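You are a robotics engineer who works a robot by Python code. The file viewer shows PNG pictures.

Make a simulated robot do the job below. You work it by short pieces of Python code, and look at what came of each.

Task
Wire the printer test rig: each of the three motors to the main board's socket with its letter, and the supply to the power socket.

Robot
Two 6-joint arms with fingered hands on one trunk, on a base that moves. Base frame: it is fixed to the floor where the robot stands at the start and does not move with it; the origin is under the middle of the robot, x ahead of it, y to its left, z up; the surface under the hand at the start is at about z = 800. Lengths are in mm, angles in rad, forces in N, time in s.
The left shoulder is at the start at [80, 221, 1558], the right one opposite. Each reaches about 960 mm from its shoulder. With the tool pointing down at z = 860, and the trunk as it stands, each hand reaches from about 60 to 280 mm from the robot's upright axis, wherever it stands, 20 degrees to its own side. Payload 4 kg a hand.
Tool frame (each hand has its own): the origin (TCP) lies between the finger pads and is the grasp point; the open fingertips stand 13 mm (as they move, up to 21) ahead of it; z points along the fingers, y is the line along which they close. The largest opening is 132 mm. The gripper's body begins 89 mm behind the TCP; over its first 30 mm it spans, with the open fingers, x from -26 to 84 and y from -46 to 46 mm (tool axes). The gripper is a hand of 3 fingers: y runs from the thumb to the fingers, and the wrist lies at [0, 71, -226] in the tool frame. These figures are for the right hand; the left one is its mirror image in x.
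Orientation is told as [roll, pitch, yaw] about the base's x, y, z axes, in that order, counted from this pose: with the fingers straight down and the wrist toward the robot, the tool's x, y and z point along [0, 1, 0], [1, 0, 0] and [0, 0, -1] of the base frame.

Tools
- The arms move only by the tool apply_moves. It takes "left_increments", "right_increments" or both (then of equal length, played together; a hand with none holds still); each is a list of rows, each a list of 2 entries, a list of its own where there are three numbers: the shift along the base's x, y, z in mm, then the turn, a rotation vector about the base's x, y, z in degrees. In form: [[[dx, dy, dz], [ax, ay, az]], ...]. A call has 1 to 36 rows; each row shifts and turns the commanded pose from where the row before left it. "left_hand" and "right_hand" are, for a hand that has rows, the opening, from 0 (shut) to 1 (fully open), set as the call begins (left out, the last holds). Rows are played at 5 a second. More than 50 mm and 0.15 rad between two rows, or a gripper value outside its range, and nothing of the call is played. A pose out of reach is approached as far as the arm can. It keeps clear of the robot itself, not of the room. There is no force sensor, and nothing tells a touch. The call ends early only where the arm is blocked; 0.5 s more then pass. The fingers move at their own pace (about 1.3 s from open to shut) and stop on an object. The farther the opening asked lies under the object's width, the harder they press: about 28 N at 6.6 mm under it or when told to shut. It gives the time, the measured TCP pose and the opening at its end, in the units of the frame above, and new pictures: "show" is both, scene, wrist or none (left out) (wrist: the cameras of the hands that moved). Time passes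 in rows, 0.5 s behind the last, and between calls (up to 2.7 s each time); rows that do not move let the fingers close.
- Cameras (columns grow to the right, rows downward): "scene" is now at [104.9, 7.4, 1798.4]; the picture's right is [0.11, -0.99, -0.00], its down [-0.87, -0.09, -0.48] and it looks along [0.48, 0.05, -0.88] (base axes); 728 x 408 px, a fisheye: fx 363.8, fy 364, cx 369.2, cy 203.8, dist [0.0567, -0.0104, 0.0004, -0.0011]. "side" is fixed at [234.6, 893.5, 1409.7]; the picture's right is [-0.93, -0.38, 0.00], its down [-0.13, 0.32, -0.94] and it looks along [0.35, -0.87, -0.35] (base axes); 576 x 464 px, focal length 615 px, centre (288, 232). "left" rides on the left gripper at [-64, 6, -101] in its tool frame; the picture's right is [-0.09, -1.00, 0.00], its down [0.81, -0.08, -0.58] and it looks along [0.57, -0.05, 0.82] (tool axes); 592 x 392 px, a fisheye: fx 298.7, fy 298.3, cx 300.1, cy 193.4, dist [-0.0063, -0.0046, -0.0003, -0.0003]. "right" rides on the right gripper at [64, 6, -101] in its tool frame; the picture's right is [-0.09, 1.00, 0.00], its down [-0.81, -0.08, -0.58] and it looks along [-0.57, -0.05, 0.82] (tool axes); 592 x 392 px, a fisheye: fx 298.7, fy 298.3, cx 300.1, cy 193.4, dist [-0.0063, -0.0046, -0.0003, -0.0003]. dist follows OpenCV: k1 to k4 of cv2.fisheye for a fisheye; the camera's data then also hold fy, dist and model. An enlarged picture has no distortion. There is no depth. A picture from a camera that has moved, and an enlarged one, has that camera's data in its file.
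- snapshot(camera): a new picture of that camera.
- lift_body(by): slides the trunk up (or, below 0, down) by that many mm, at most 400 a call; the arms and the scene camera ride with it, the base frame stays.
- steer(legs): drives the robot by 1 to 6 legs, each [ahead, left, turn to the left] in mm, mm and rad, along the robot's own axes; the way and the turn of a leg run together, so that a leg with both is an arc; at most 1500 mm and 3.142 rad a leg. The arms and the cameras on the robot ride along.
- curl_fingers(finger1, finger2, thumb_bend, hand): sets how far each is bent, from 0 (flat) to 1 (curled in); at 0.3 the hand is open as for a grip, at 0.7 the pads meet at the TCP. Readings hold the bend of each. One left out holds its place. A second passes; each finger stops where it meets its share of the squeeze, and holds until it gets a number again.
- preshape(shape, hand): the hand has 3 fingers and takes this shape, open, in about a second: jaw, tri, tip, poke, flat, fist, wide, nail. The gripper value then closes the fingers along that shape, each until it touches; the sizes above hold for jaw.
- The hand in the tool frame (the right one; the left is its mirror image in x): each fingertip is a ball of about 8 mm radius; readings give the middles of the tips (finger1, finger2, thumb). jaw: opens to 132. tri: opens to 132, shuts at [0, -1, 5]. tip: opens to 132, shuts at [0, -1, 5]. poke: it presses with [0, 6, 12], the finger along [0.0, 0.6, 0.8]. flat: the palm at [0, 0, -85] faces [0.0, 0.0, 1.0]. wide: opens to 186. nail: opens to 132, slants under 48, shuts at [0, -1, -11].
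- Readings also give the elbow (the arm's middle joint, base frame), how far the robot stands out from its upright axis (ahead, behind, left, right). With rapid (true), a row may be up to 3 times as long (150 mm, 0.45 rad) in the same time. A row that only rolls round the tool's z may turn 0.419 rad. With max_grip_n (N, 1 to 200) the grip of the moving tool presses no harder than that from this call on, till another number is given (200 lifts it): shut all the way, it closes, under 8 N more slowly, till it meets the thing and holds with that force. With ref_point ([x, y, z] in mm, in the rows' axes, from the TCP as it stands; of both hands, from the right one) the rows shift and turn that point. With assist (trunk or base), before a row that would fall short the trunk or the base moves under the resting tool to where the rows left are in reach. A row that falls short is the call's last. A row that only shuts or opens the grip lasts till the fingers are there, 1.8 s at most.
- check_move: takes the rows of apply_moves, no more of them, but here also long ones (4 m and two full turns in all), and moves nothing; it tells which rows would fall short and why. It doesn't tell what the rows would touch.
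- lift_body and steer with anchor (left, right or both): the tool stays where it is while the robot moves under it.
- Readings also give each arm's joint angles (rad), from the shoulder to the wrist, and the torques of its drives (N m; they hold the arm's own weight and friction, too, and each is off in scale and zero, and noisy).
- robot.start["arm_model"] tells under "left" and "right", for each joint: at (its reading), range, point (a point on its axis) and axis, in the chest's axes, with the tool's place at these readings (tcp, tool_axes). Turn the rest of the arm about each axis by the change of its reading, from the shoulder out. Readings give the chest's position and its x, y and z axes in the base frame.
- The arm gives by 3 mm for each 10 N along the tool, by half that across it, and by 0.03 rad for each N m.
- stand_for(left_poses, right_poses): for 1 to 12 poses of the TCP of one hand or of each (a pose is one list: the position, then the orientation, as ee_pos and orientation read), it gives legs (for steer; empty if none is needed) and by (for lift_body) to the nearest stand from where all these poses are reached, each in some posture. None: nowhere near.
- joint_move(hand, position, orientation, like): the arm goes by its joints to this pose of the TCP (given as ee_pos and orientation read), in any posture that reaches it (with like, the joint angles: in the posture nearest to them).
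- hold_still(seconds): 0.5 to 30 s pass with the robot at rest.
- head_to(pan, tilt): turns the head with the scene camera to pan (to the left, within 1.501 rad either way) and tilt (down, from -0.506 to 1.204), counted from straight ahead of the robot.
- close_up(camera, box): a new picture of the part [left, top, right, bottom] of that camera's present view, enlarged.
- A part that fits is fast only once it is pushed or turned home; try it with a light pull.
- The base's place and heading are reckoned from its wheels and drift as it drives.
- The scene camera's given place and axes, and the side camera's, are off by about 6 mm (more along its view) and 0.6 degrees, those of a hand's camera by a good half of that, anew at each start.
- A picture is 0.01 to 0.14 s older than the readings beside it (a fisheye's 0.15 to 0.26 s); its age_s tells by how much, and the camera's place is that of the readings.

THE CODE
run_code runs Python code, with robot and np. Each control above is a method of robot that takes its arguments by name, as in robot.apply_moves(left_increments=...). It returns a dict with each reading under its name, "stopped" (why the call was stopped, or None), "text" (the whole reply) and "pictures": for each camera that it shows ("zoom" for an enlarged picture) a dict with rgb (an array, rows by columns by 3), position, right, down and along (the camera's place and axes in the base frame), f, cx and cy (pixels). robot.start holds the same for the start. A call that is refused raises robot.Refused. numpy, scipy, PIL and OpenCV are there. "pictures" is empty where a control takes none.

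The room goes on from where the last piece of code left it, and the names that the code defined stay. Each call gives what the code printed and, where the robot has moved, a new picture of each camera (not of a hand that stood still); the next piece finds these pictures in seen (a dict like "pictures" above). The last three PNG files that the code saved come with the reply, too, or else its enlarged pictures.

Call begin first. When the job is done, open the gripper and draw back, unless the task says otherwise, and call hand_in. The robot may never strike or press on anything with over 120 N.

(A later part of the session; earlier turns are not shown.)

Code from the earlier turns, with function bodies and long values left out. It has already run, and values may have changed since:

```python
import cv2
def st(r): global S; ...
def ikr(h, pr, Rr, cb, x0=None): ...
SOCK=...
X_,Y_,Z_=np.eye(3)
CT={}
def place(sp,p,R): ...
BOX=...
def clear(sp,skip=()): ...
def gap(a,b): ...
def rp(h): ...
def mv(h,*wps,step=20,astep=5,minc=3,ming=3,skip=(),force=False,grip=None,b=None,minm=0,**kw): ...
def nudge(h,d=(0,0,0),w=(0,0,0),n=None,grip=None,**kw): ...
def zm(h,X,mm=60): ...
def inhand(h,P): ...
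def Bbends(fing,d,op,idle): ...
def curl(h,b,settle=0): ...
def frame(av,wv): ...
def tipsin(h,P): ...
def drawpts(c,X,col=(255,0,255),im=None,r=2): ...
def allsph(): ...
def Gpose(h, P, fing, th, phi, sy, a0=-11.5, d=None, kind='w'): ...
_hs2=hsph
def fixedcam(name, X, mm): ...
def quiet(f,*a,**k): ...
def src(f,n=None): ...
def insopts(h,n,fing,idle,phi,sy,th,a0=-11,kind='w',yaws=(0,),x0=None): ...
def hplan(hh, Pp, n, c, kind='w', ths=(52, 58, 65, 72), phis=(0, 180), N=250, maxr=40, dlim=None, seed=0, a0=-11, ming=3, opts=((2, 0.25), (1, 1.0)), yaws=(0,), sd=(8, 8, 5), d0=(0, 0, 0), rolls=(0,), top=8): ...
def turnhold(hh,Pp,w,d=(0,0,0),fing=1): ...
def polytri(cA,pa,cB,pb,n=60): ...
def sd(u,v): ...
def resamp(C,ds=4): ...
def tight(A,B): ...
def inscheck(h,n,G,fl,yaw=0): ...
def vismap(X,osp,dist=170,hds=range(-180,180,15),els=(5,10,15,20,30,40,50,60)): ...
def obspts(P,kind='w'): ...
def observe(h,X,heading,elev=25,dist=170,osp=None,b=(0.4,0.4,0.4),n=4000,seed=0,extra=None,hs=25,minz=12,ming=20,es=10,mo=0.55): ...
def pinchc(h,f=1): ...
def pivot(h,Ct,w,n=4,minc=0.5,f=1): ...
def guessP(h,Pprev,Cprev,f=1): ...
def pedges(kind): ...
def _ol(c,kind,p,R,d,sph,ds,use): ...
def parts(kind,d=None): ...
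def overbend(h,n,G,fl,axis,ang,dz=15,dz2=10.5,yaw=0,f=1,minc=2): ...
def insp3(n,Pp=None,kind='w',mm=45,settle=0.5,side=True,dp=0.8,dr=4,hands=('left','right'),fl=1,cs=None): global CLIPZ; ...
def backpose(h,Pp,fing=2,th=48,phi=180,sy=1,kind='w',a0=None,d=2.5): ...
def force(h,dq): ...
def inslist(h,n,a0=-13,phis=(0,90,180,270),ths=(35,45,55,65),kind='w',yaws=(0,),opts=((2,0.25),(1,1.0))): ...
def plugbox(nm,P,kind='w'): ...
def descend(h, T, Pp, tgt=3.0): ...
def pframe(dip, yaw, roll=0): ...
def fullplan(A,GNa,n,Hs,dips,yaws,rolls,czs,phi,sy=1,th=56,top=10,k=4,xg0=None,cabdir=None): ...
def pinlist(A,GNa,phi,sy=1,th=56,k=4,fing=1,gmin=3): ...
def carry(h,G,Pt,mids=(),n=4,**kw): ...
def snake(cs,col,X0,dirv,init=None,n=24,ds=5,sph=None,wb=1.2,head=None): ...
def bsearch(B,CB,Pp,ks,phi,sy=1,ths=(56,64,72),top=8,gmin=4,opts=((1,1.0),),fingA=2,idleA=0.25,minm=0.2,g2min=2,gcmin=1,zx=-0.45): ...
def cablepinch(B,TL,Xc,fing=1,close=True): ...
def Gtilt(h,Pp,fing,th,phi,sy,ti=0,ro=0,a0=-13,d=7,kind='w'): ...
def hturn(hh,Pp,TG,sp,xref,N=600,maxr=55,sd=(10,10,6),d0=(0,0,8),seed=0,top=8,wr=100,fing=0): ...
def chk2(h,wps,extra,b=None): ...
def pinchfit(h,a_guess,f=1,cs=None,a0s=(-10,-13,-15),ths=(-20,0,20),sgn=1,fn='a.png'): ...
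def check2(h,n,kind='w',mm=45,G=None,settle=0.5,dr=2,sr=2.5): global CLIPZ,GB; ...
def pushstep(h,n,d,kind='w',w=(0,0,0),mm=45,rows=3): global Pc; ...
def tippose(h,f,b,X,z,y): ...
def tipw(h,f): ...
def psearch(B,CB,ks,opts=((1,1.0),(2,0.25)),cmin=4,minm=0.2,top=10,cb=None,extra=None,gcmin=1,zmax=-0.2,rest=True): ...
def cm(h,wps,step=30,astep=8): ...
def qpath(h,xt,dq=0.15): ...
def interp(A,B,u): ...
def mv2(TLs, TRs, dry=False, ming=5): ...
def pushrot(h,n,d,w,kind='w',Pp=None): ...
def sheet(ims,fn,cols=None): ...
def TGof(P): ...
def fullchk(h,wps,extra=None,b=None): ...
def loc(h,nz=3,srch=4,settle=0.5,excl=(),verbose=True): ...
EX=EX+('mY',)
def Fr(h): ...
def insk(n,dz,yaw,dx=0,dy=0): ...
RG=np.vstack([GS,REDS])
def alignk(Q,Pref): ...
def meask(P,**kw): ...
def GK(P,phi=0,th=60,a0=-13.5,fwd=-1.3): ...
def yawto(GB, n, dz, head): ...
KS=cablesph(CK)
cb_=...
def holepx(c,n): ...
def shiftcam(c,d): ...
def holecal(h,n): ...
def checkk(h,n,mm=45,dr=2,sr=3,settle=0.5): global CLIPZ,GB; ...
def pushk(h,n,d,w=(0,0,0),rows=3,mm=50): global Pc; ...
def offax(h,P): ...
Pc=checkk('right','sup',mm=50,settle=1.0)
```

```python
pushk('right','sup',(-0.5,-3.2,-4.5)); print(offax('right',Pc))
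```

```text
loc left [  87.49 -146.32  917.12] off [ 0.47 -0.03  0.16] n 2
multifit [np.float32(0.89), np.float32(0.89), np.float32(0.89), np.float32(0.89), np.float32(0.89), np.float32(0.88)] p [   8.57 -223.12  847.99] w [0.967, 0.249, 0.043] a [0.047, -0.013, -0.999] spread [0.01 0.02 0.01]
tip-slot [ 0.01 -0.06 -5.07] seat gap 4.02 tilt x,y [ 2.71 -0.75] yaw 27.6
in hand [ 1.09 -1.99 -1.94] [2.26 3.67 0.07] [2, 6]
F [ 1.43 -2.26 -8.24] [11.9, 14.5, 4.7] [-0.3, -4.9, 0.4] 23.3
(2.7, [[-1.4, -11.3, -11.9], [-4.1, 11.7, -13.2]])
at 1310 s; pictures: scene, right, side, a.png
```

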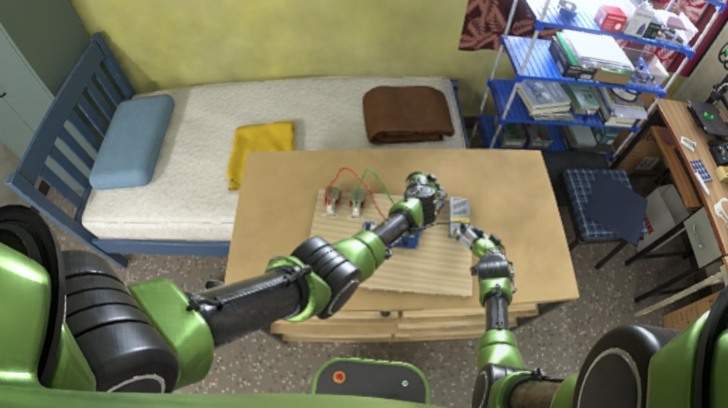

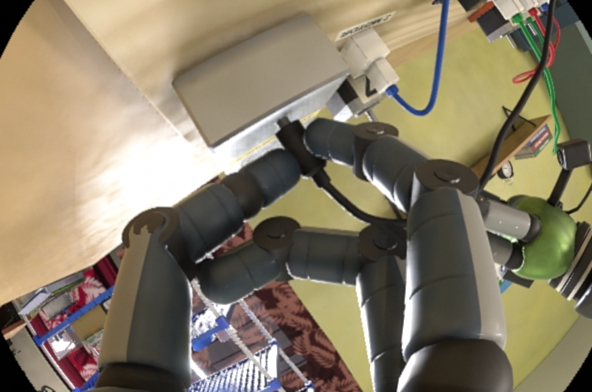

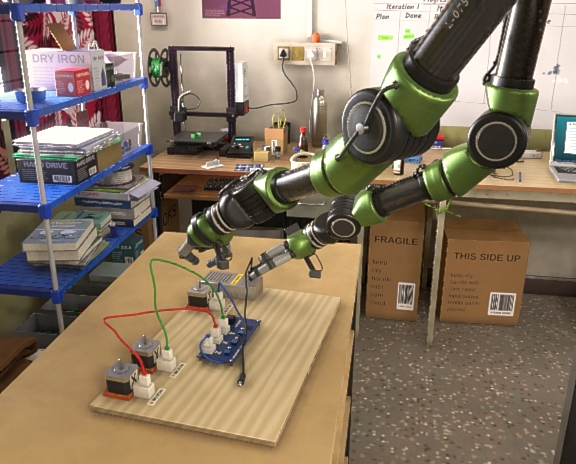

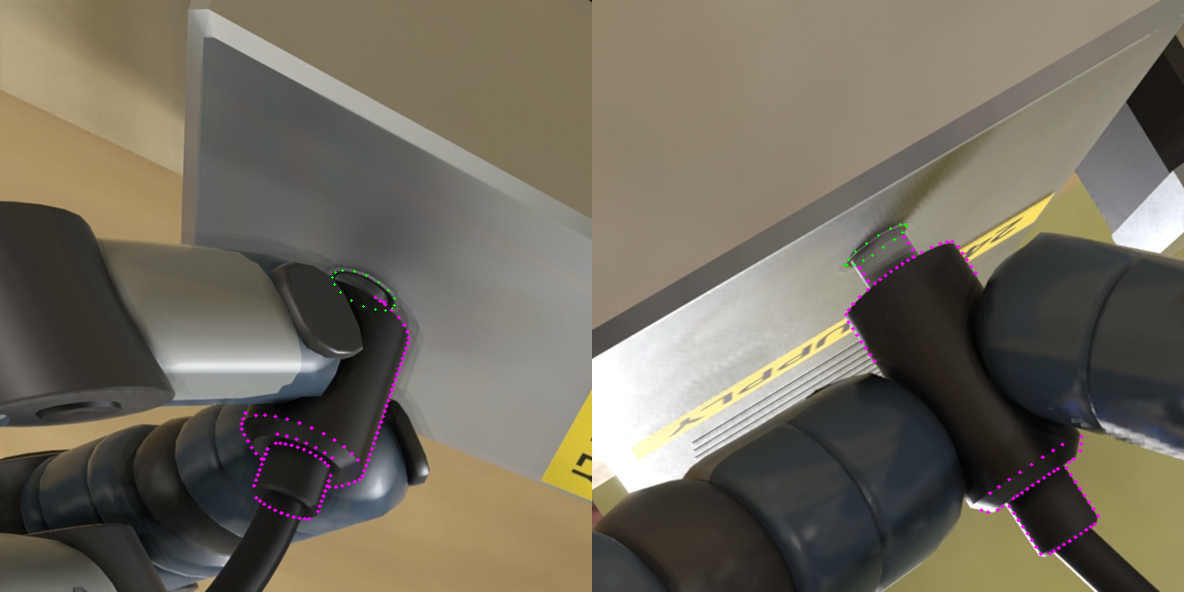

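```python
pushk('right','sup',(0.8,-1.8,-5.0)); print(offax('right',Pc))
```

```text
loc right [   8.82 -232.86  858.43] off [0.12 0.37 1.13] n 2
loc left [  87.42 -146.18  917.19] off [0.49 0.01 0.11] n 2
multifit [np.float32(0.88), np.float32(0.88), np.float32(0.88), np.float32(0.88), np.float32(0.88), np.float32(0.88)] p [   8.9  -223.28  843.77] w [0.97, 0.24, 0.024] a [0.022, 0.01, -1.0] spread [0.02 0.03 0.  ]
tip-slot [ 0.12 -0.01 -9.3 ] seat gap -0.2 tilt x,y [1.27 0.59] yaw 27.6
in hand [ 0.5  -1.31 -1.37] [ 1.89 -0.81 -0.01] [2, 2]
F [  3.09  -3.54 -11.24] [11.6, 14.9, 4.5] [0.3, -2.8, 0.3] 21.4
(3.26, [[-2.1, -10.7, -10.4], [-4.4, 10.8, -13.2]])
at 1312 s; pictures: scene, right, side, a.png
```

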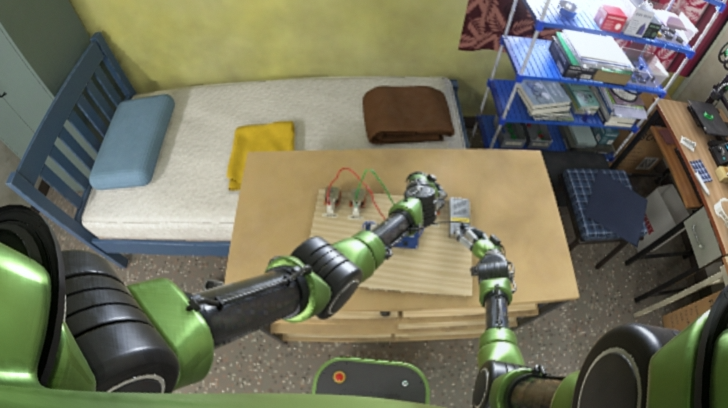

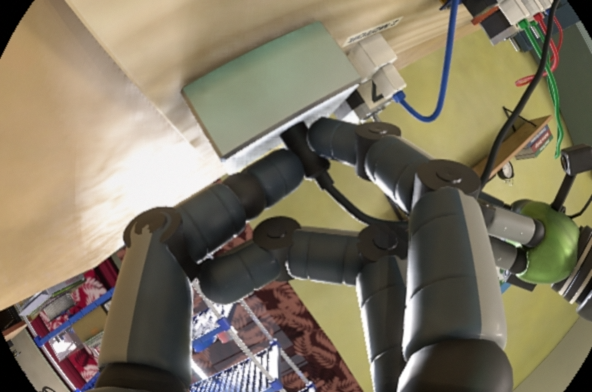

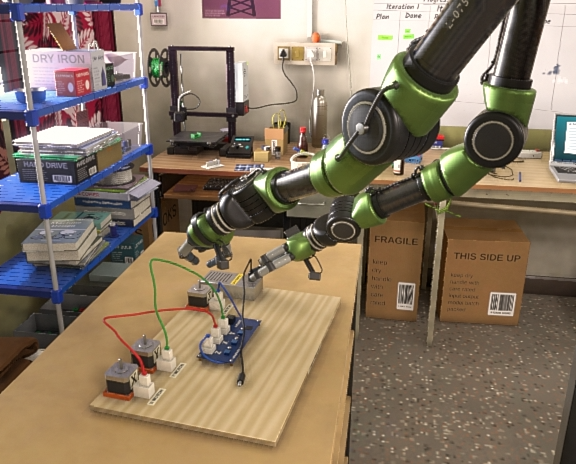

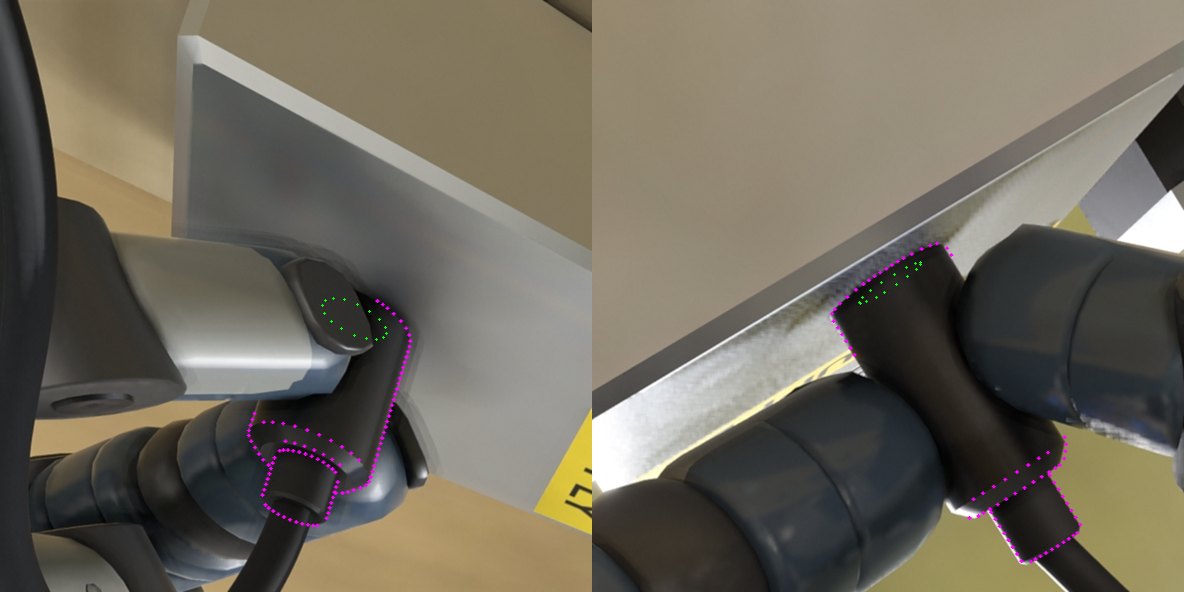

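```python
nudge('right',(0,0,-1.5),n=2); Fr('right')
nudge('right',(0,2.5,6),n=3); F=Fr('right')
if F[2]<2: nudge('right',(0,0.5,min(3,(4-F[2])*0.45)),n=2); F=Fr('right')
Pc=checkk('right','sup',mm=50); print(offax('right',Pc))
```

```text
F [  3.99  -3.12 -10.65]
F [ 5.64 -2.87 -5.27]
F [ 5.49 -4.76 -1.35]
loc left [  87.41 -146.36  917.1 ] off [ 0.29 -0.05  0.14] n 2
multifit [np.float32(0.46), np.float32(0.46), np.float32(0.46), np.float32(0.46), np.float32(0.46), np.float32(0.46)] p [   2.76 -220.01  846.24] w [0.89, 0.455, -0.037] a [-0.083, 0.081, -0.993] spread [0.15 0.11 0.08]
tip-slot [-6.98  3.91 -6.77] seat gap 2.27 tilt x,y [-4.76  4.67] yaw 27.9
in hand [-1.84 -2.56  0.76] [ 6.31 -2.78 -0.15] [2, 6]
(0.38, [[-0.4, -3.3, -7.0], [-0.1, 19.8, -9.8]])
at 1317 s; pictures: scene, right, side, a.png
```

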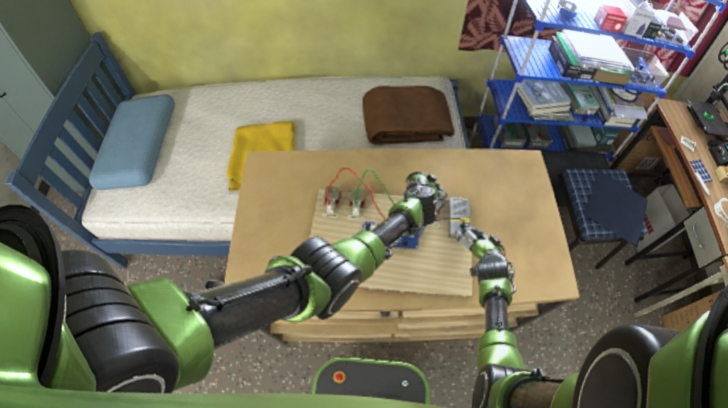

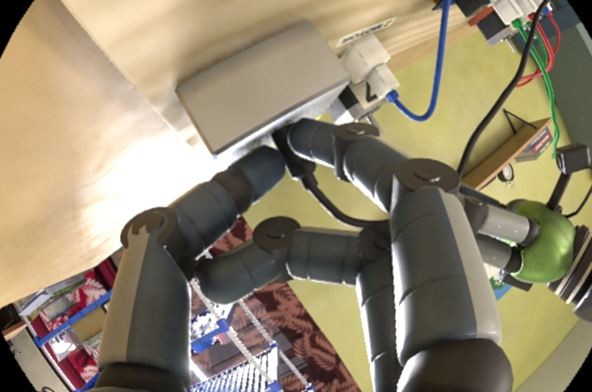

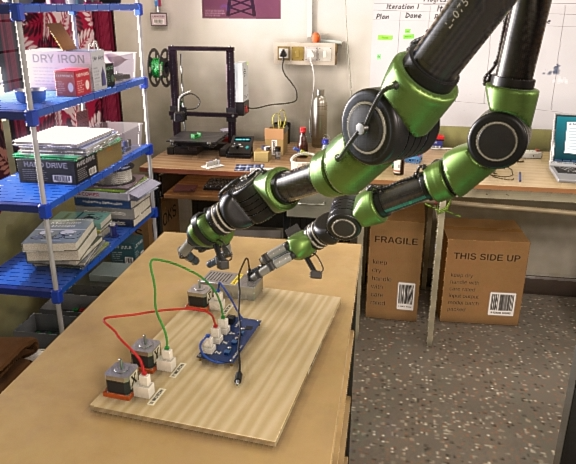

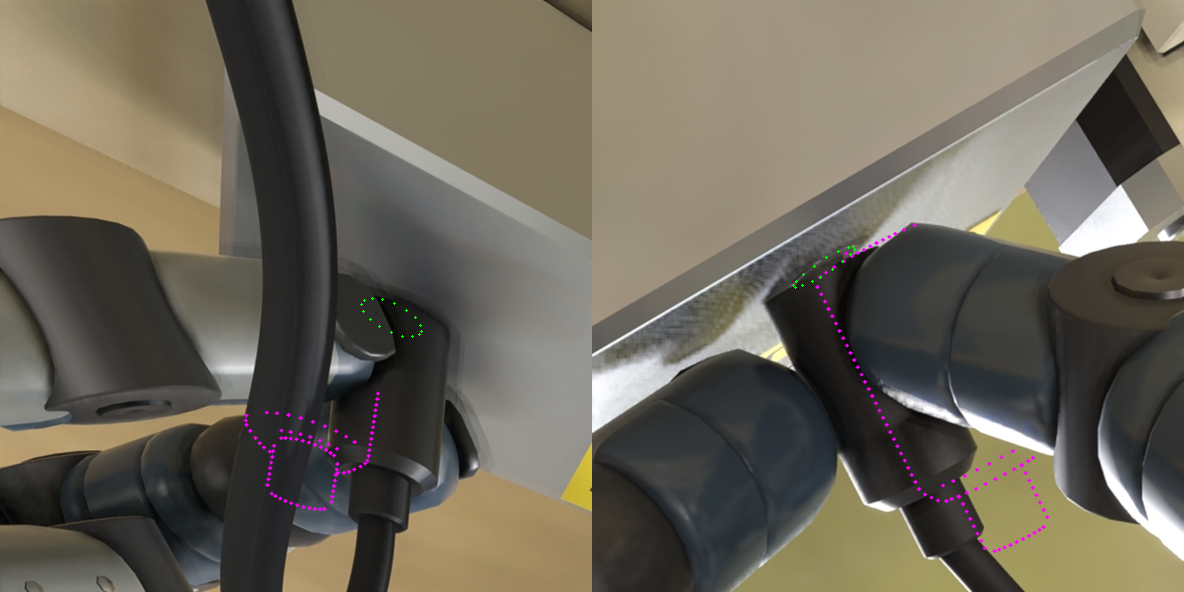

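```python
GB=inhand('right',(SOCK['sup'],frame([0,0.08,-1],Pc[1][:,0]))); Pc=checkk('right','sup',mm=50,dr=6,sr=8); print(offax('right',Pc),S['right_fingertips'])
```

```text
loc left [  87.54 -146.34  917.11] off [ 0.42 -0.03  0.14] n 2
multifit [np.float32(0.89), np.float32(0.89), np.float32(0.89), np.float32(0.89), np.float32(0.89), np.float32(0.89)] p [   9.54 -223.38  844.36] w [0.847, 0.527, -0.065] a [-0.127, 0.082, -0.988] spread [0.01 0.06 0.01]
tip-slot [-0.6   0.55 -8.61] seat gap 0.39 tilt x,y [-7.28  4.71] yaw 28.5
in hand [ 0.25  0.6  -0.48] [ 3.55 -6.38 -0.2 ] [2, 6]
(5.43, [[-5.0, -10.0, -7.6], [-6.0, 12.4, -11.5]]) [[11.8, 8.3, 6.2], [-11.8, -21.3, -42.2], [0.7, -11.0, 4.3]]
at 1318 s; pictures: scene, side, a.png
```

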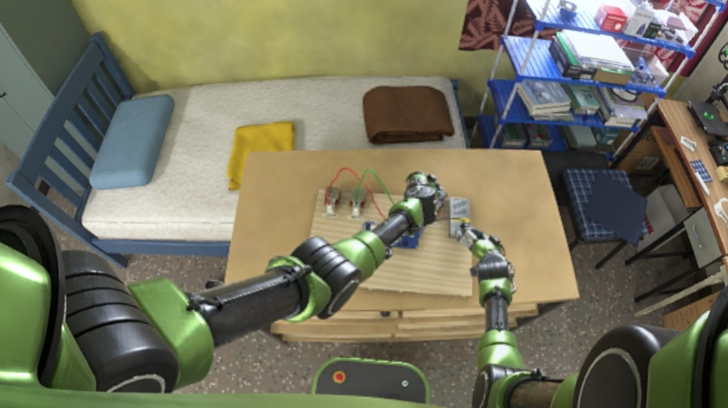

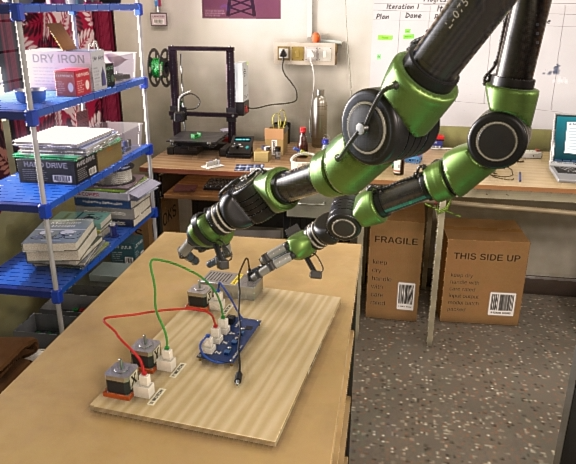

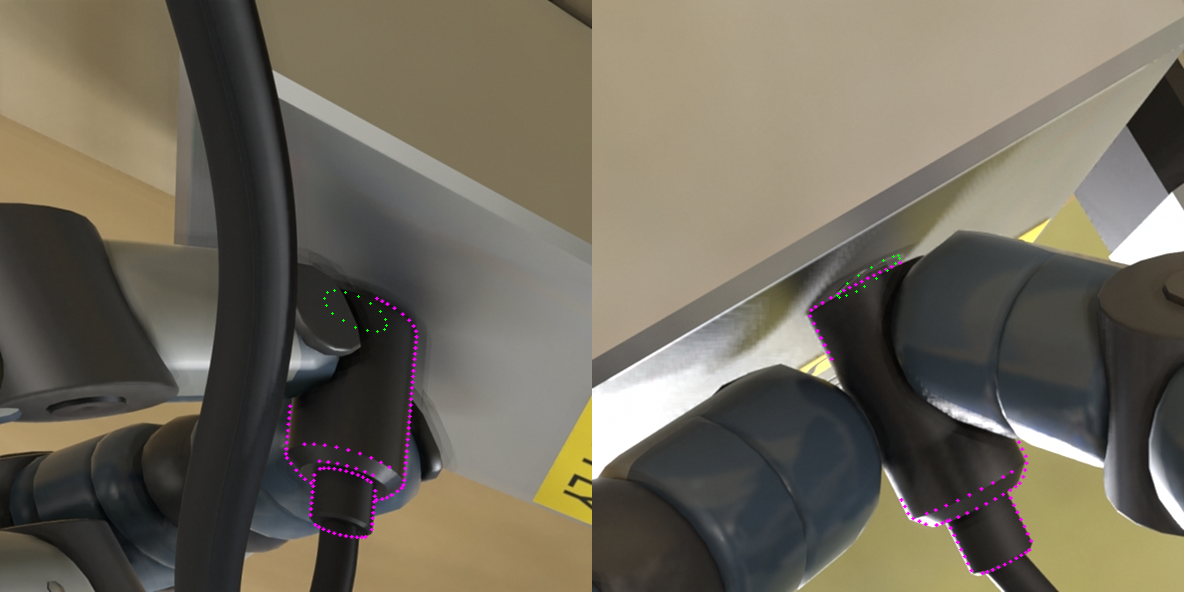

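```python
curl('right',[0.635,None,0.64],0.8)
p,R=rp('right'); mv('right',(p-R[:,2]*8+Z_*3,R),(p-R[:,2]*22+Z_*5,R),step=6,minc=-4)
loc('right',excl=EX+('sup',),verbose=False); GB=inhand('right',(SOCK['sup']+[0.3,0,0.2],frame([-0.05,0.03,-1],Pc[1][:,0]))); Pc=checkk('right','sup',mm=50,dr=6,sr=8)
```

```text
curl right [0.63, 1.0, 0.62] [[12.2, 18.4, 5.2], [-11.8, -21.3, -42.2], [0.0, -21.4, 3.3]]
mv right margin 0.834 clear (1.8, 'sup') gap 72.9 err [-0.03  0.81 -2.09] 0.4
loc left [  87.95 -146.93  916.46] off [0.42 0.   0.1 ] n 2
multifit [np.float32(0.92), np.float32(0.92), np.float32(0.92), np.float32(0.92), np.float32(0.92), np.float32(0.92)] p [   9.28 -223.24  844.33] w [0.823, 0.567, -0.036] a [-0.06, 0.023, -0.998] spread [0.04 0.01 0.01]
tip-slot [-0.25  0.15 -8.73] seat gap 0.35 tilt x,y [-3.42  1.31] yaw 28.4
in hand [-0.03  0.19 -0.31] [-0.1  -0.68  0.  ] [2, 6]
at 1323 s; pictures: scene, right, side, a.png
```

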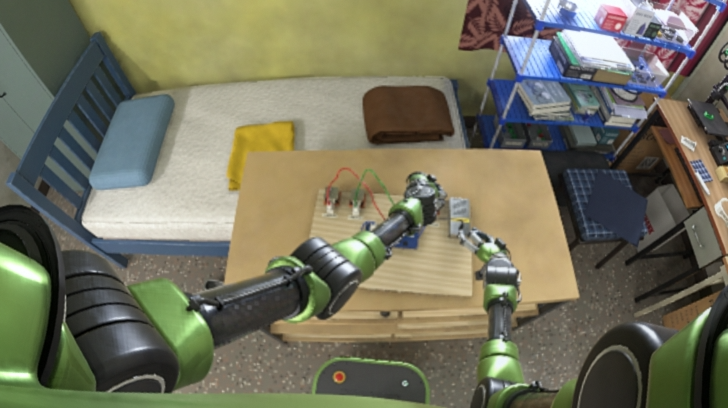

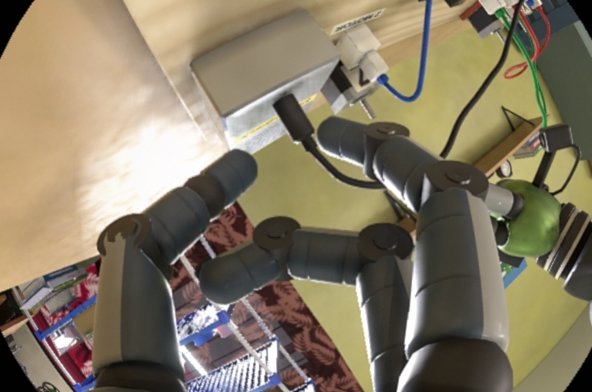

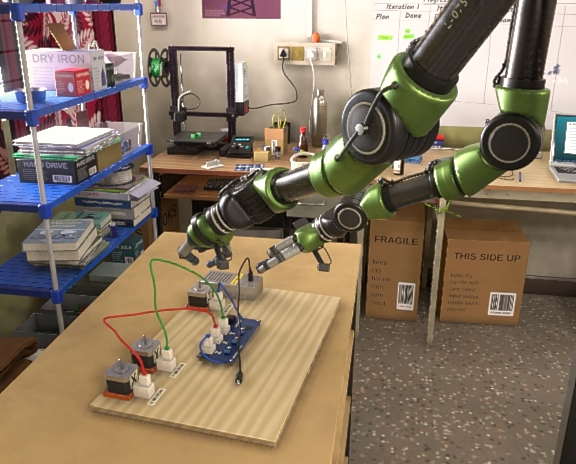

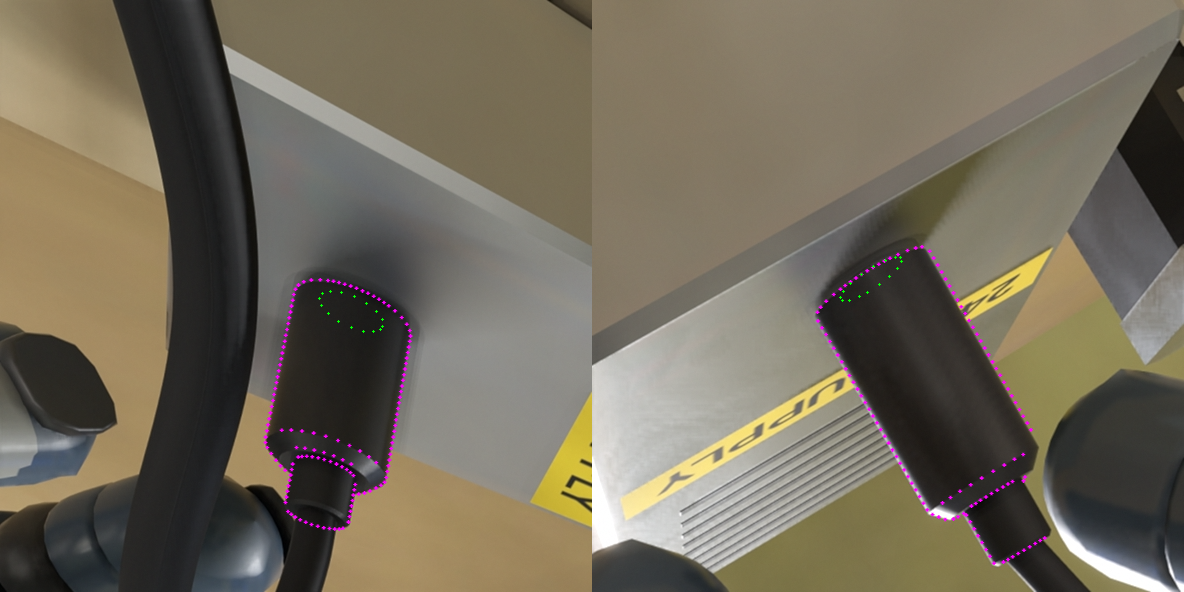

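```python
QS=Pc
BOX['plugsup']=[2,17,-231,-216,844,867]; BOX['relsup']=[6,15,-228,-219,844,880]; BOX.pop('liekL',None)
p,R=rp('right'); wr=[(p+[-25,-15,15],R),(p+[-70,-15,35],R)]; fullchk('right',wr,KS); mv('right',*wr,step=12,minc=0)
p,R=rp('left'); wl=[(p+[0,0,45],R),(p+[-20,10,105],R)]; r_=fullchk('left',wl,np.vstack([KS,RG]))
if r_[4]>10: mv('left',*wl,step=15)
loc('left',excl=EX+('sup',)); loc('right',settle=0,excl=EX+('sup',))
Xv=np.array([-40,-50,860.]); cs=[fixedcam('side',Xv,330),fixedcam('scene',Xv,400),zm('right',Xv+[0,-60,0],200)]
sheet([c['rgb'] for c in cs],'a.png',2); print([c['rgb'].shape for c in cs])
```

```text
full right margin 0.85 sh -0.3 clear (17.6, 'sup') gap arms 88.0 gap extra 22.8 [ 0.32 -0.3   1.52  0.09 -0.34 -1.59]
mv right margin 0.849 clear (17.6, 'sup') gap 88.0 err [-0.72 -0.92  1.13] 0.2
full left margin 0.38 sh 0.33 clear (31.1, 'blueR1') gap arms 133.0 gap extra 31.6 [-0.6   0.33  1.26 -0.68 -0.84 -1.35]
mv left margin 0.384 clear (31.1, 'blueR1') gap 133.0 err [-0.77 -1.9  -0.64] 0.1
loc left [  68.03 -137.93 1021.01] off [0. 0. 0.] n 0
loc right [ -79.38 -256.98  912.46] off [-0.44  0.65 -0.58] n 6
side off [2.24 2.71 0.  ] 8 [0.37 0.34 0.  ]
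scene off [ 8.32 -3.68  0.  ] 4 [1.31 0.61 0.  ]
[(464, 576, 3), (728, 728, 3), (592, 592, 3)]
at 1328 s; pictures: scene, right, left, side, a.png
```

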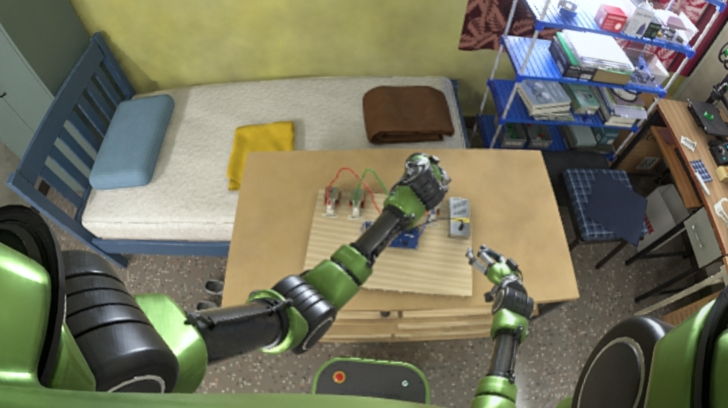

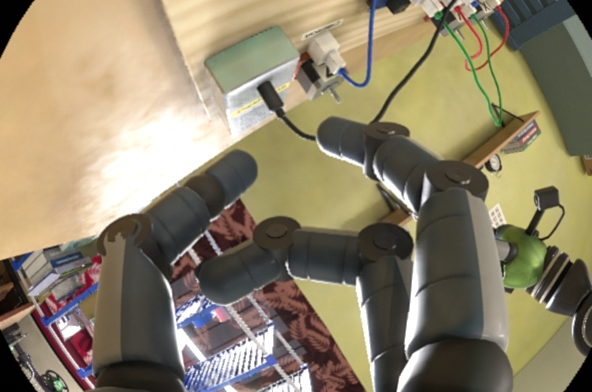

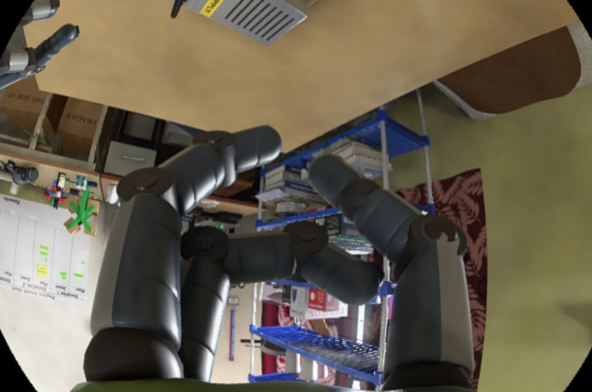

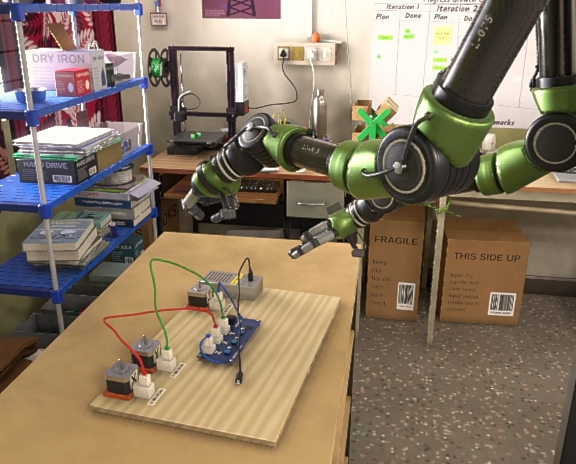

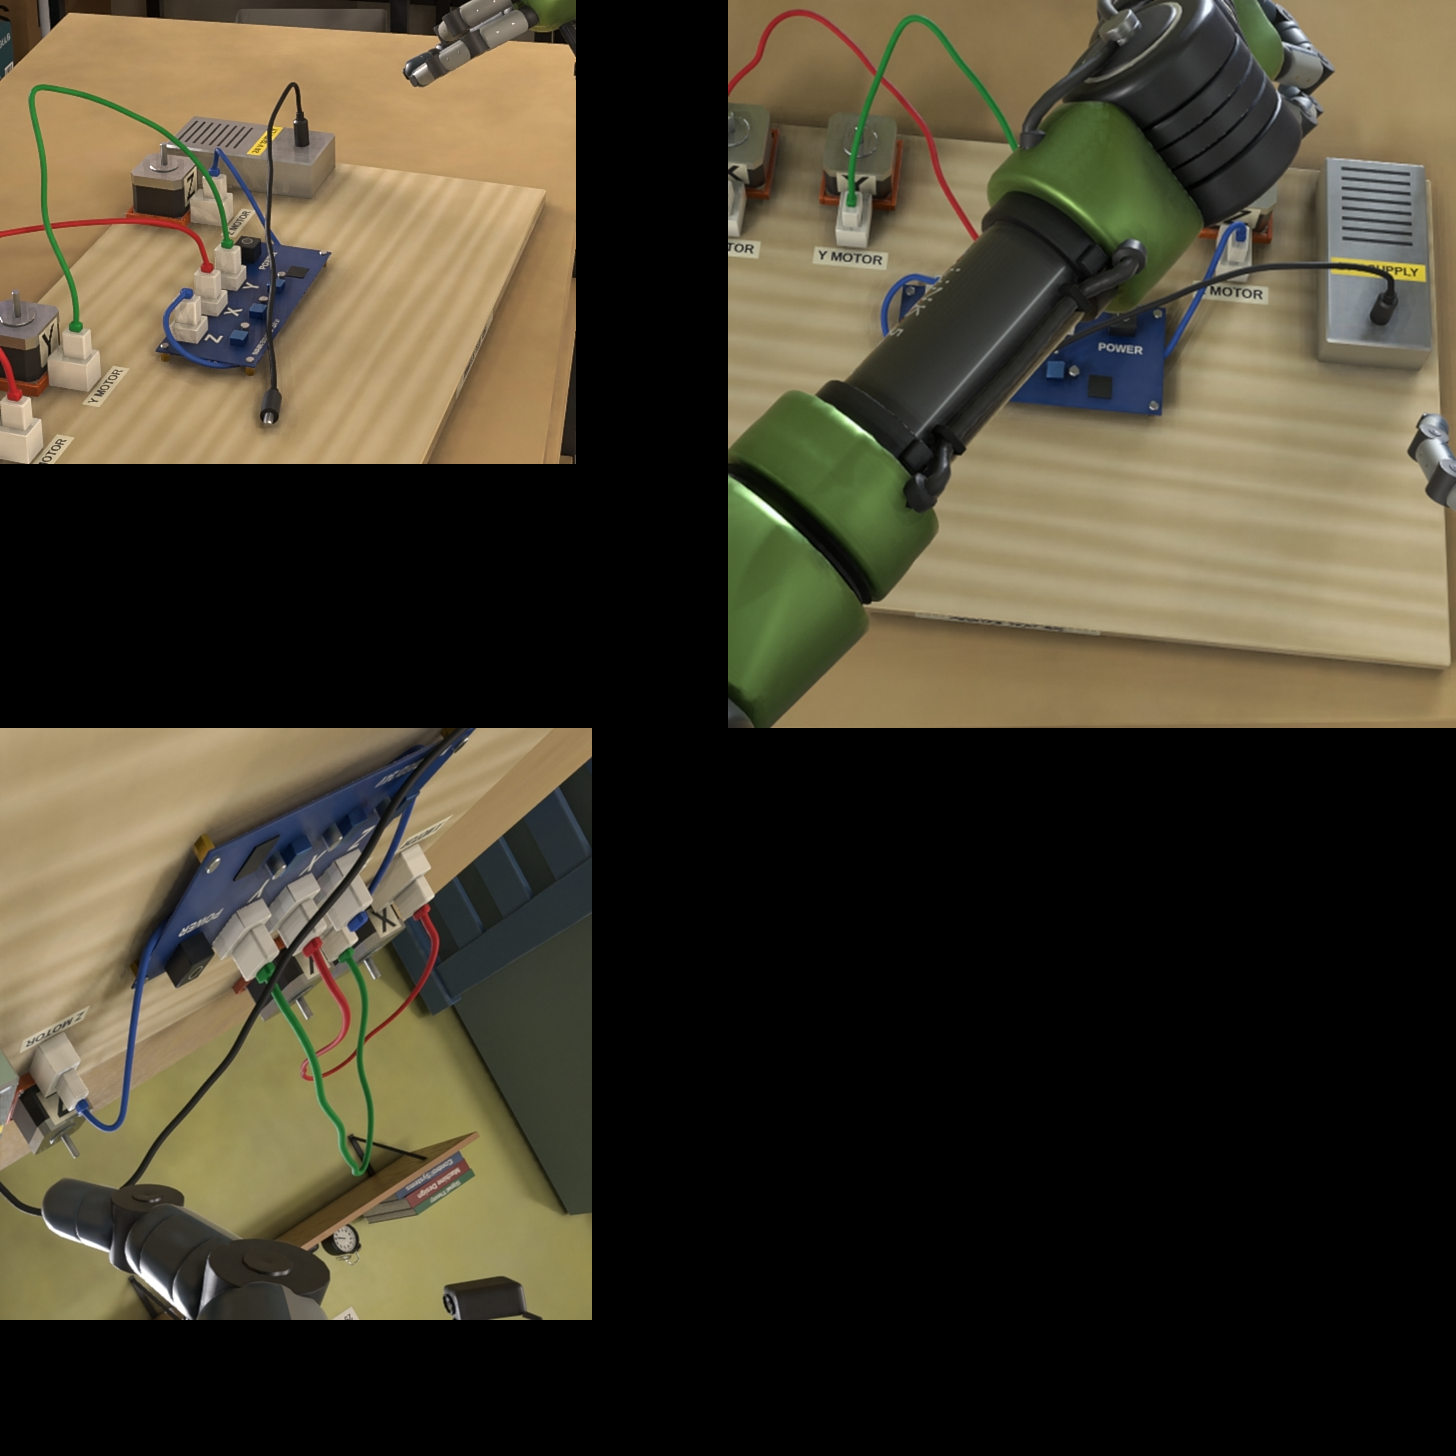

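```python
for zc in (1565,1525):
  cb=cb_().copy(); cb[2]=zc
  for h,sy,yaws in (('left',1,(-60,-45,-30,-15,0,15)),('right',-1,(0,20,40,60,80))):
    so=_hs2(h,Bbends(1,12,4,1.0)); sc_=_hs2(h,Bbends(1,12,-2,1.0))
    for yaw in yaws:
        T=Gpose(h,insk('bP',0,yaw),1,60,0,sy,a0=-13,d=9,kind='k')[:2]; x,m=ikr(h,*T,cb,np.array([-0.5,0.2,1.0,-0.9,-1.2,0]) if h=='left' else np.array([-0.3,0.1,1.2,-0.8,-1,-0.6])); cam=T[0]+T[1]@CT[h]-SOCK['bP']
        print(zc,h,yaw,clear(place(sc_,*T),('bP',)),clear(place(so,*T),('bP',)),round(gap(place(so,*T),RG),1),round(m,2),np.round(x,2),'cam hd',round(np.degrees(np.arctan2(cam[1],cam[0]))))
```

```text
1565 left -60 (-10.7, 'relbX') (-10.1, 'relbX') -13.2 0.51 [-0.41  0.22  0.81 -0.52 -0.22 -0.93] cam hd 133
1565 left -45 (-10.7, 'relbY') (-10.7, 'relbX') -7.3 0.55 [-0.54  0.19  0.85 -0.98 -0.47 -0.24] cam hd 148
1565 left -30 (-9.2, 'plugbY') (-10.3, 'plugbY') -4.8 0.5 [-0.66  0.22  0.8  -1.05 -0.75  0.08] cam hd 163
1565 left -15 (-5.1, 'plugbY') (-6.9, 'plugbY') 2.3 0.32 [-0.76  0.34  0.62 -1.03 -0.98  0.35] cam hd 178
1565 left 0 (2.0, 'plugbY') (-0.8, 'plugbY') 8.6 -0.74 [-0.83  0.63  0.23 -1.   -1.06  0.72] cam hd -167
1565 left 15 (2.6, 'blueR3') (1.8, 'blueR3') 13.2 -2.62 [-0.86  0.72  0.23 -0.84 -1.23  0.85] cam hd -152
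1565 right 0 (-3.4, 'blueR3') (-6.3, 'blueR3') -1.2 0.61 [-0.58  0.15  0.91 -0.96 -1.1   0.31] cam hd 165
1565 right 20 (-4.2, 'blueR3') (-7.1, 'blueR3') 8.3 0.75 [-0.42  0.03  1.05 -1.   -0.74 -0.03] cam hd -175
1565 right 40 (-4.3, 'blueR3') (-6.8, 'blueR3') 15.8 0.77 [-0.23  0.02  1.07 -0.73 -0.36 -0.63] cam hd -155
1565 right 60 (-12.2, 'blueR2') (-12.2, 'blueR2') 21.0 0.66 [-0.06  0.1   0.96  0.56 -0.28 -2.23] cam hd -135
1565 right 80 (-13.0, 'blueR1') (-13.0, 'blueR1') 26.8 -0.13 [ 0.04  0.3   0.69  1.1  -0.53 -3.  ] cam hd -115
1525 left -60 (-10.7, 'relbX') (-10.1, 'relbX') -13.2 0.76 [-0.41  0.13  1.06 -0.3  -0.38 -1.17] cam hd 133
1525 left -45 (-10.7, 'relbY') (-10.7, 'relbX') -7.3 0.8 [-0.54  0.11  1.1  -0.77 -0.58 -0.49] cam hd 148
1525 left -30 (-9.2, 'plugbY') (-10.3, 'plugbY') -4.8 0.76 [-0.66  0.14  1.06 -0.91 -0.85 -0.12] cam hd 163
1525 left -15 (-5.1, 'plugbY') (-6.9, 'plugbY') 2.3 0.64 [-0.76  0.23  0.94 -0.93 -1.1   0.16] cam hd 178
1525 left 0 (2.0, 'plugbY') (-0.8, 'plugbY') 8.6 0.4 [-0.83  0.38  0.7  -0.89 -1.28  0.42] cam hd -167
1525 left 15 (2.6, 'blueR3') (1.8, 'blueR3') 13.2 -0.73 [-0.86  0.72  0.23 -0.82 -1.28  0.79] cam hd -152
1525 right 0 (-3.4, 'blueR3') (-6.3, 'blueR3') -1.2 0.82 [-0.58  0.07  1.14 -0.9  -1.19  0.17] cam hd 165
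1525 right 20 (-4.2, 'blueR3') (-7.1, 'blueR3') 8.3 0.96 [-0.42 -0.03  1.26 -0.88 -0.83 -0.19] cam hd -175
1525 right 40 (-4.3, 'blueR3') (-6.8, 'blueR3') 15.8 0.97 [-0.23 -0.05  1.27 -0.54 -0.47 -0.84] cam hd -155
1525 right 60 (-12.2, 'blueR2') (-12.2, 'blueR2') 21.0 0.88 [-0.06  0.03  1.18  0.37 -0.41 -2.02] cam hd -135
1525 right 80 (-13.0, 'blueR1') (-13.0, 'blueR1') 26.8 0.23 [ 0.04  0.2   0.98  0.86 -0.63 -2.77] cam hd -115
at 1328 s; pictures: none, as the robot has not moved
```

```python
cs2=[fixedcam('side',(20,-115,850),130),fixedcam('scene',(20,-115,850),130),zm('right',(20,-120,850),130)]
init=np.array([[50,-139,872],[42,-134,878],[28,-127,862],[10,-115,842],[-8,-103,822],[-18,-95,815]],float)
CB=snake(cs2,'b',(52,-140,856),(0,0,1),init,n=24,sph=allsph()); print(np.round(CB[::2]).tolist())
sheet([cv2.resize(drawpts(c,CB,(255,255,0)),None,fx=592/c['rgb'].shape[1],fy=592/c['rgb'].shape[1]) for c in cs2],'a.png',3)
```

```text
side off [2.28 2.88 0.  ] 7 [0.3  0.33 0.  ]
scene off [ 7.69 -4.14  0.  ] 2 [0.15 0.47 0.  ]
snake cost 30.4 visible 62
[[52.0, -140.0, 856.0], [49.0, -139.0, 865.0], [46.0, -136.0, 874.0], [40.0, -130.0, 875.0], [34.0, -126.0, 869.0], [27.0, -124.0, 862.0], [21.0, -121.0, 855.0], [15.0, -118.0, 848.0], [9.0, -115.0, 841.0], [3.0, -112.0, 834.0], [-4.0, -108.0, 828.0], [-10.0, -105.0, 822.0], [-17.0, -100.0, 818.0]]
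at 1328 s; pictures: a.png
```

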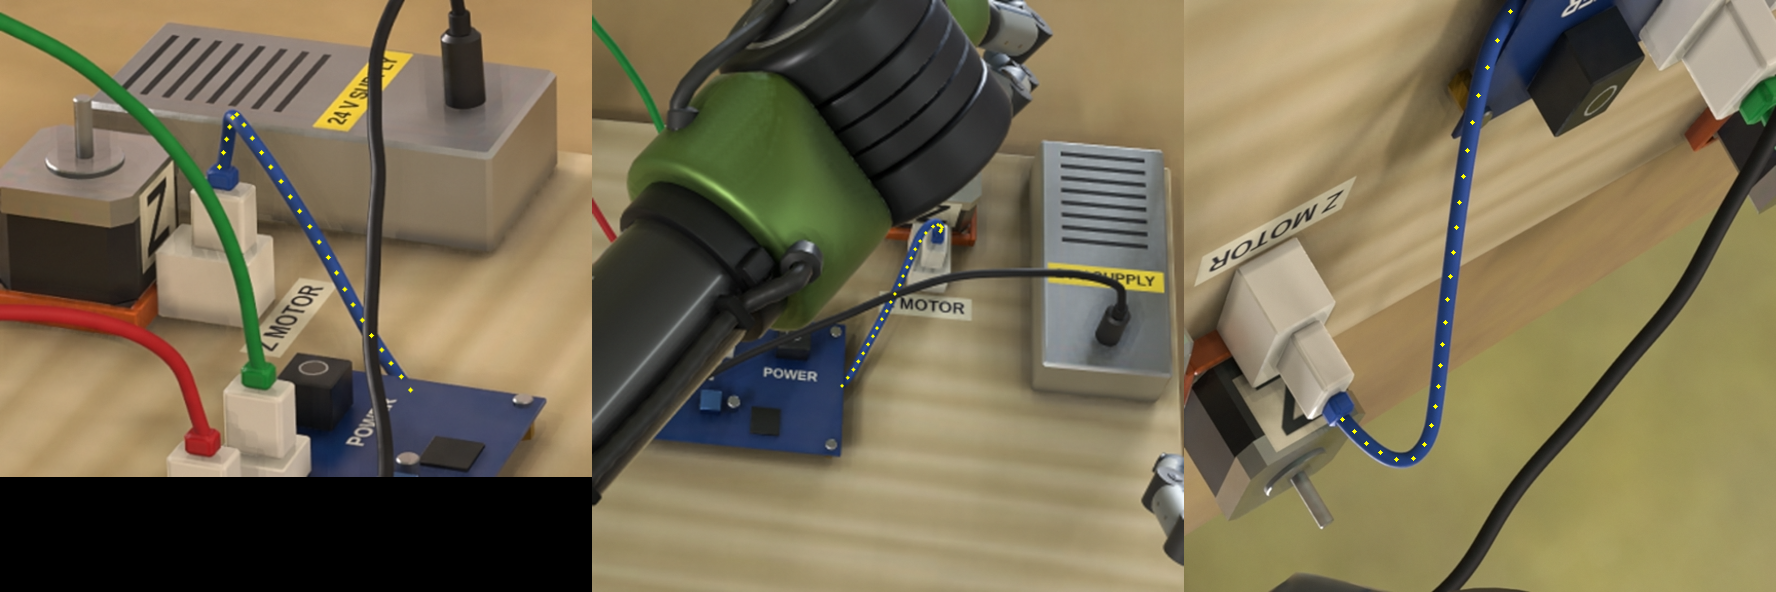

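```python
for f in [snake,psearch,cablepinch,bsearch,fullchk,Gpose]:
    try: src(f)
    except Exception as e: print(f,e)
```

```text
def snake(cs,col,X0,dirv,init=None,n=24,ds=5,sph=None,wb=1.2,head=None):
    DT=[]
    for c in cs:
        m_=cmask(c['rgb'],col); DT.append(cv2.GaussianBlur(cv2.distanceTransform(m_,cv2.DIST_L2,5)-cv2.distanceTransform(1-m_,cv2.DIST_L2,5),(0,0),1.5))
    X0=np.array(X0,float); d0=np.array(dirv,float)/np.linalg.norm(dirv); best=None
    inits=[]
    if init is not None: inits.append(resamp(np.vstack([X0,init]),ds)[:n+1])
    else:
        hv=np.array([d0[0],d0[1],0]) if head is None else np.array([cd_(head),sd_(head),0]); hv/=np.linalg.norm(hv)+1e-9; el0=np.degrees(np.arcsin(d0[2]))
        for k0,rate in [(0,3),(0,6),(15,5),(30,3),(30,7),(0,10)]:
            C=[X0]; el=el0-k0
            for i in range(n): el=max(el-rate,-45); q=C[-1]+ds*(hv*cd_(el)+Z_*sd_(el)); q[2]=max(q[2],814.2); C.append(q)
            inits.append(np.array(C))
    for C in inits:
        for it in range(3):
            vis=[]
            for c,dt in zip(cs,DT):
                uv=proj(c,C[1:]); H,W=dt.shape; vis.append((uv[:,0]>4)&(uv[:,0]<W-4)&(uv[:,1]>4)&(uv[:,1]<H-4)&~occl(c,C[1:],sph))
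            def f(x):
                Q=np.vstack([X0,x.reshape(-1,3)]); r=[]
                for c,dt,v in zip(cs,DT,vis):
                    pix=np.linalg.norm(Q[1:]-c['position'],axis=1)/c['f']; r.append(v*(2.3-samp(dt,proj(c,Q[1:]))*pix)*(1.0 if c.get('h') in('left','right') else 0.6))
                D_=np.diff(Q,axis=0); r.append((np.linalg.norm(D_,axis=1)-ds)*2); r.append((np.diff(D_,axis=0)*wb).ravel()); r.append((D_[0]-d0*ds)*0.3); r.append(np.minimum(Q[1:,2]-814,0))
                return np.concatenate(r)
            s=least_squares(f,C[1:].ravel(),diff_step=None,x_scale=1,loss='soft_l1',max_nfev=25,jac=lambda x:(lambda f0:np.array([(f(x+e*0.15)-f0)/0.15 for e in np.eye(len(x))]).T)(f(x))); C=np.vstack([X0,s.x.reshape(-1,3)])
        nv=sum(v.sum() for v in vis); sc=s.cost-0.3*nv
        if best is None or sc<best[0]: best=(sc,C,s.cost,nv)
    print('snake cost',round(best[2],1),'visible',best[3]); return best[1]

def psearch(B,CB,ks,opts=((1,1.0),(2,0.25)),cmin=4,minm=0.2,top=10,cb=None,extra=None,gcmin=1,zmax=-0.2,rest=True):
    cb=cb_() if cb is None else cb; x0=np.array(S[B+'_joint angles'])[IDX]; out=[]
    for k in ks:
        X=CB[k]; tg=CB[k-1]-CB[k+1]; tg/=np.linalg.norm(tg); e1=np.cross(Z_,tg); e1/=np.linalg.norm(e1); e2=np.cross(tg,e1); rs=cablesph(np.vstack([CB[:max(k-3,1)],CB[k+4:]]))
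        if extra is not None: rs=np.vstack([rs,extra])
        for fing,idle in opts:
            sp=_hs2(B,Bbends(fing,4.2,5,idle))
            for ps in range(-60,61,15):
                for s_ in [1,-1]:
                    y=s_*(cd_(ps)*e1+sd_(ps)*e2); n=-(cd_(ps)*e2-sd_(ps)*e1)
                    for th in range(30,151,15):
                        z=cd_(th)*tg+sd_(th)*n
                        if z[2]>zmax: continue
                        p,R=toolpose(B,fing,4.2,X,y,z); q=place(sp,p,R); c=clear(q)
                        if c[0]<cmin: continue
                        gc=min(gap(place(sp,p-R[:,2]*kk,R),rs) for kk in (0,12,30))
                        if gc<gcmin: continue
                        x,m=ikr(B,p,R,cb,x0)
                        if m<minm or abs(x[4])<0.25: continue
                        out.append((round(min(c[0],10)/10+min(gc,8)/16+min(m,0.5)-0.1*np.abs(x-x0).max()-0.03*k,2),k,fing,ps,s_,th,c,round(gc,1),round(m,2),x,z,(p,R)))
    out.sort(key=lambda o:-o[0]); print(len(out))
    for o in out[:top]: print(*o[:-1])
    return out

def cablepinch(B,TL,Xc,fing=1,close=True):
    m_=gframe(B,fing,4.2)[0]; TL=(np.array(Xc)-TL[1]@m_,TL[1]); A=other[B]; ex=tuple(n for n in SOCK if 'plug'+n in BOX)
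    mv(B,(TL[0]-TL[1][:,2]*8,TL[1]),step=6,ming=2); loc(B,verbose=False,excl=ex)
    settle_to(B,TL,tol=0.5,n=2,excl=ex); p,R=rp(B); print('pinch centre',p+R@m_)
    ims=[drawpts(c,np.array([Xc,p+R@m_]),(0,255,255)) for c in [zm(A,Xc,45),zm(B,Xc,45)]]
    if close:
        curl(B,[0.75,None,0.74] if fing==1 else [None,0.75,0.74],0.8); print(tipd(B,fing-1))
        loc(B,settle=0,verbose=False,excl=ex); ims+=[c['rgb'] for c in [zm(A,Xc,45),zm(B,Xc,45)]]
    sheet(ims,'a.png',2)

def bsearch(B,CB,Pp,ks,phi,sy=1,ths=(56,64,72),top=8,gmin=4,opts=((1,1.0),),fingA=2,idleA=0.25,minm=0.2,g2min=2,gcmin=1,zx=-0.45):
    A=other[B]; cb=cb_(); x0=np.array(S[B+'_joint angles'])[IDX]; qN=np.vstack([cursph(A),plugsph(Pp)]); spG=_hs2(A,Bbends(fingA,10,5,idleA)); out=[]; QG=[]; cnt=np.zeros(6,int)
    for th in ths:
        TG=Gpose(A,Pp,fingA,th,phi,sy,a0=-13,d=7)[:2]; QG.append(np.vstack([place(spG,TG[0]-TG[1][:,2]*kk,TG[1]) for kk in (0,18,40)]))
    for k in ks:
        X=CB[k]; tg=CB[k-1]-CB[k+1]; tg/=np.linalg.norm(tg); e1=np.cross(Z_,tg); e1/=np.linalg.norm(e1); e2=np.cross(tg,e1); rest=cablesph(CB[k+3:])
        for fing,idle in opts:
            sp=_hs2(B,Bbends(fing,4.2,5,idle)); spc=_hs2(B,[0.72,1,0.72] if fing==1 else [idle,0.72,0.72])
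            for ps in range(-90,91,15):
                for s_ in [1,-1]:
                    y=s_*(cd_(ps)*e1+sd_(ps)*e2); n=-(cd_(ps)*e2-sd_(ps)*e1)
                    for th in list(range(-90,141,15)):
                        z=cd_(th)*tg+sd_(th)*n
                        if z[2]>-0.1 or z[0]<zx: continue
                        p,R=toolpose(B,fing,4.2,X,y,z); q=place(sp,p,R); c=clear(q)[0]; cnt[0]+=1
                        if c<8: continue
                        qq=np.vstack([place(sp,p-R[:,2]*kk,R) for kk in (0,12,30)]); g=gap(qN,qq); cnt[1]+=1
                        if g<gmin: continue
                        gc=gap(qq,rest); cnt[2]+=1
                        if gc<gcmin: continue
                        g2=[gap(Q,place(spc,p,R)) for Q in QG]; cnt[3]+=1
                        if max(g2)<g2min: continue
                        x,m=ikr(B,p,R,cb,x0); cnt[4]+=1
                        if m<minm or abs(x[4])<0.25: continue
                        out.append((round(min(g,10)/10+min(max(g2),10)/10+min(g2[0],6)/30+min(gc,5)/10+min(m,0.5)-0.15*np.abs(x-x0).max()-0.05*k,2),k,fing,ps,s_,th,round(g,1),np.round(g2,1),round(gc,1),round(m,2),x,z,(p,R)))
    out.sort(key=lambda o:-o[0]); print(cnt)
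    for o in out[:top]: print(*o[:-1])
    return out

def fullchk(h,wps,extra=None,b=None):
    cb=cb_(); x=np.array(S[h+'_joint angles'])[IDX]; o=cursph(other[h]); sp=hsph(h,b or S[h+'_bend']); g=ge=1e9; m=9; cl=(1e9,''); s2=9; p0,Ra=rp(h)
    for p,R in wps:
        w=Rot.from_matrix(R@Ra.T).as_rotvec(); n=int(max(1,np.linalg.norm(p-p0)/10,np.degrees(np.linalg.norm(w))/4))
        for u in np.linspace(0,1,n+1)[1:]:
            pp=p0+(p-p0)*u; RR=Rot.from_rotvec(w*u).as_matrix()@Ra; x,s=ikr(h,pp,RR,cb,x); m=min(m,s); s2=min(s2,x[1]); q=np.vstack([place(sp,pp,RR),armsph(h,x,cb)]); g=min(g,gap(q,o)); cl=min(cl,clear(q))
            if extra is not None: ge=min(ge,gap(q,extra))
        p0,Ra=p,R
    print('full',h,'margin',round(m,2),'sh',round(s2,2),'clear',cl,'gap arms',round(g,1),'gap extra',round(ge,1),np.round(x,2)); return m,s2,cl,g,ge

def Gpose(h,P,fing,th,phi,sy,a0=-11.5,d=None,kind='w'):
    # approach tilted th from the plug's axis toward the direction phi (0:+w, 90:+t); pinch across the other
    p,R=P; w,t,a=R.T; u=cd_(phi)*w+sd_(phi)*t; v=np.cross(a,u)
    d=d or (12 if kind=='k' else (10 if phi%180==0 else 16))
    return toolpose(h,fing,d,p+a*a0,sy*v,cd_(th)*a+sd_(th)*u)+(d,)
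at 1328 s; pictures: none, as the robot has not moved
```

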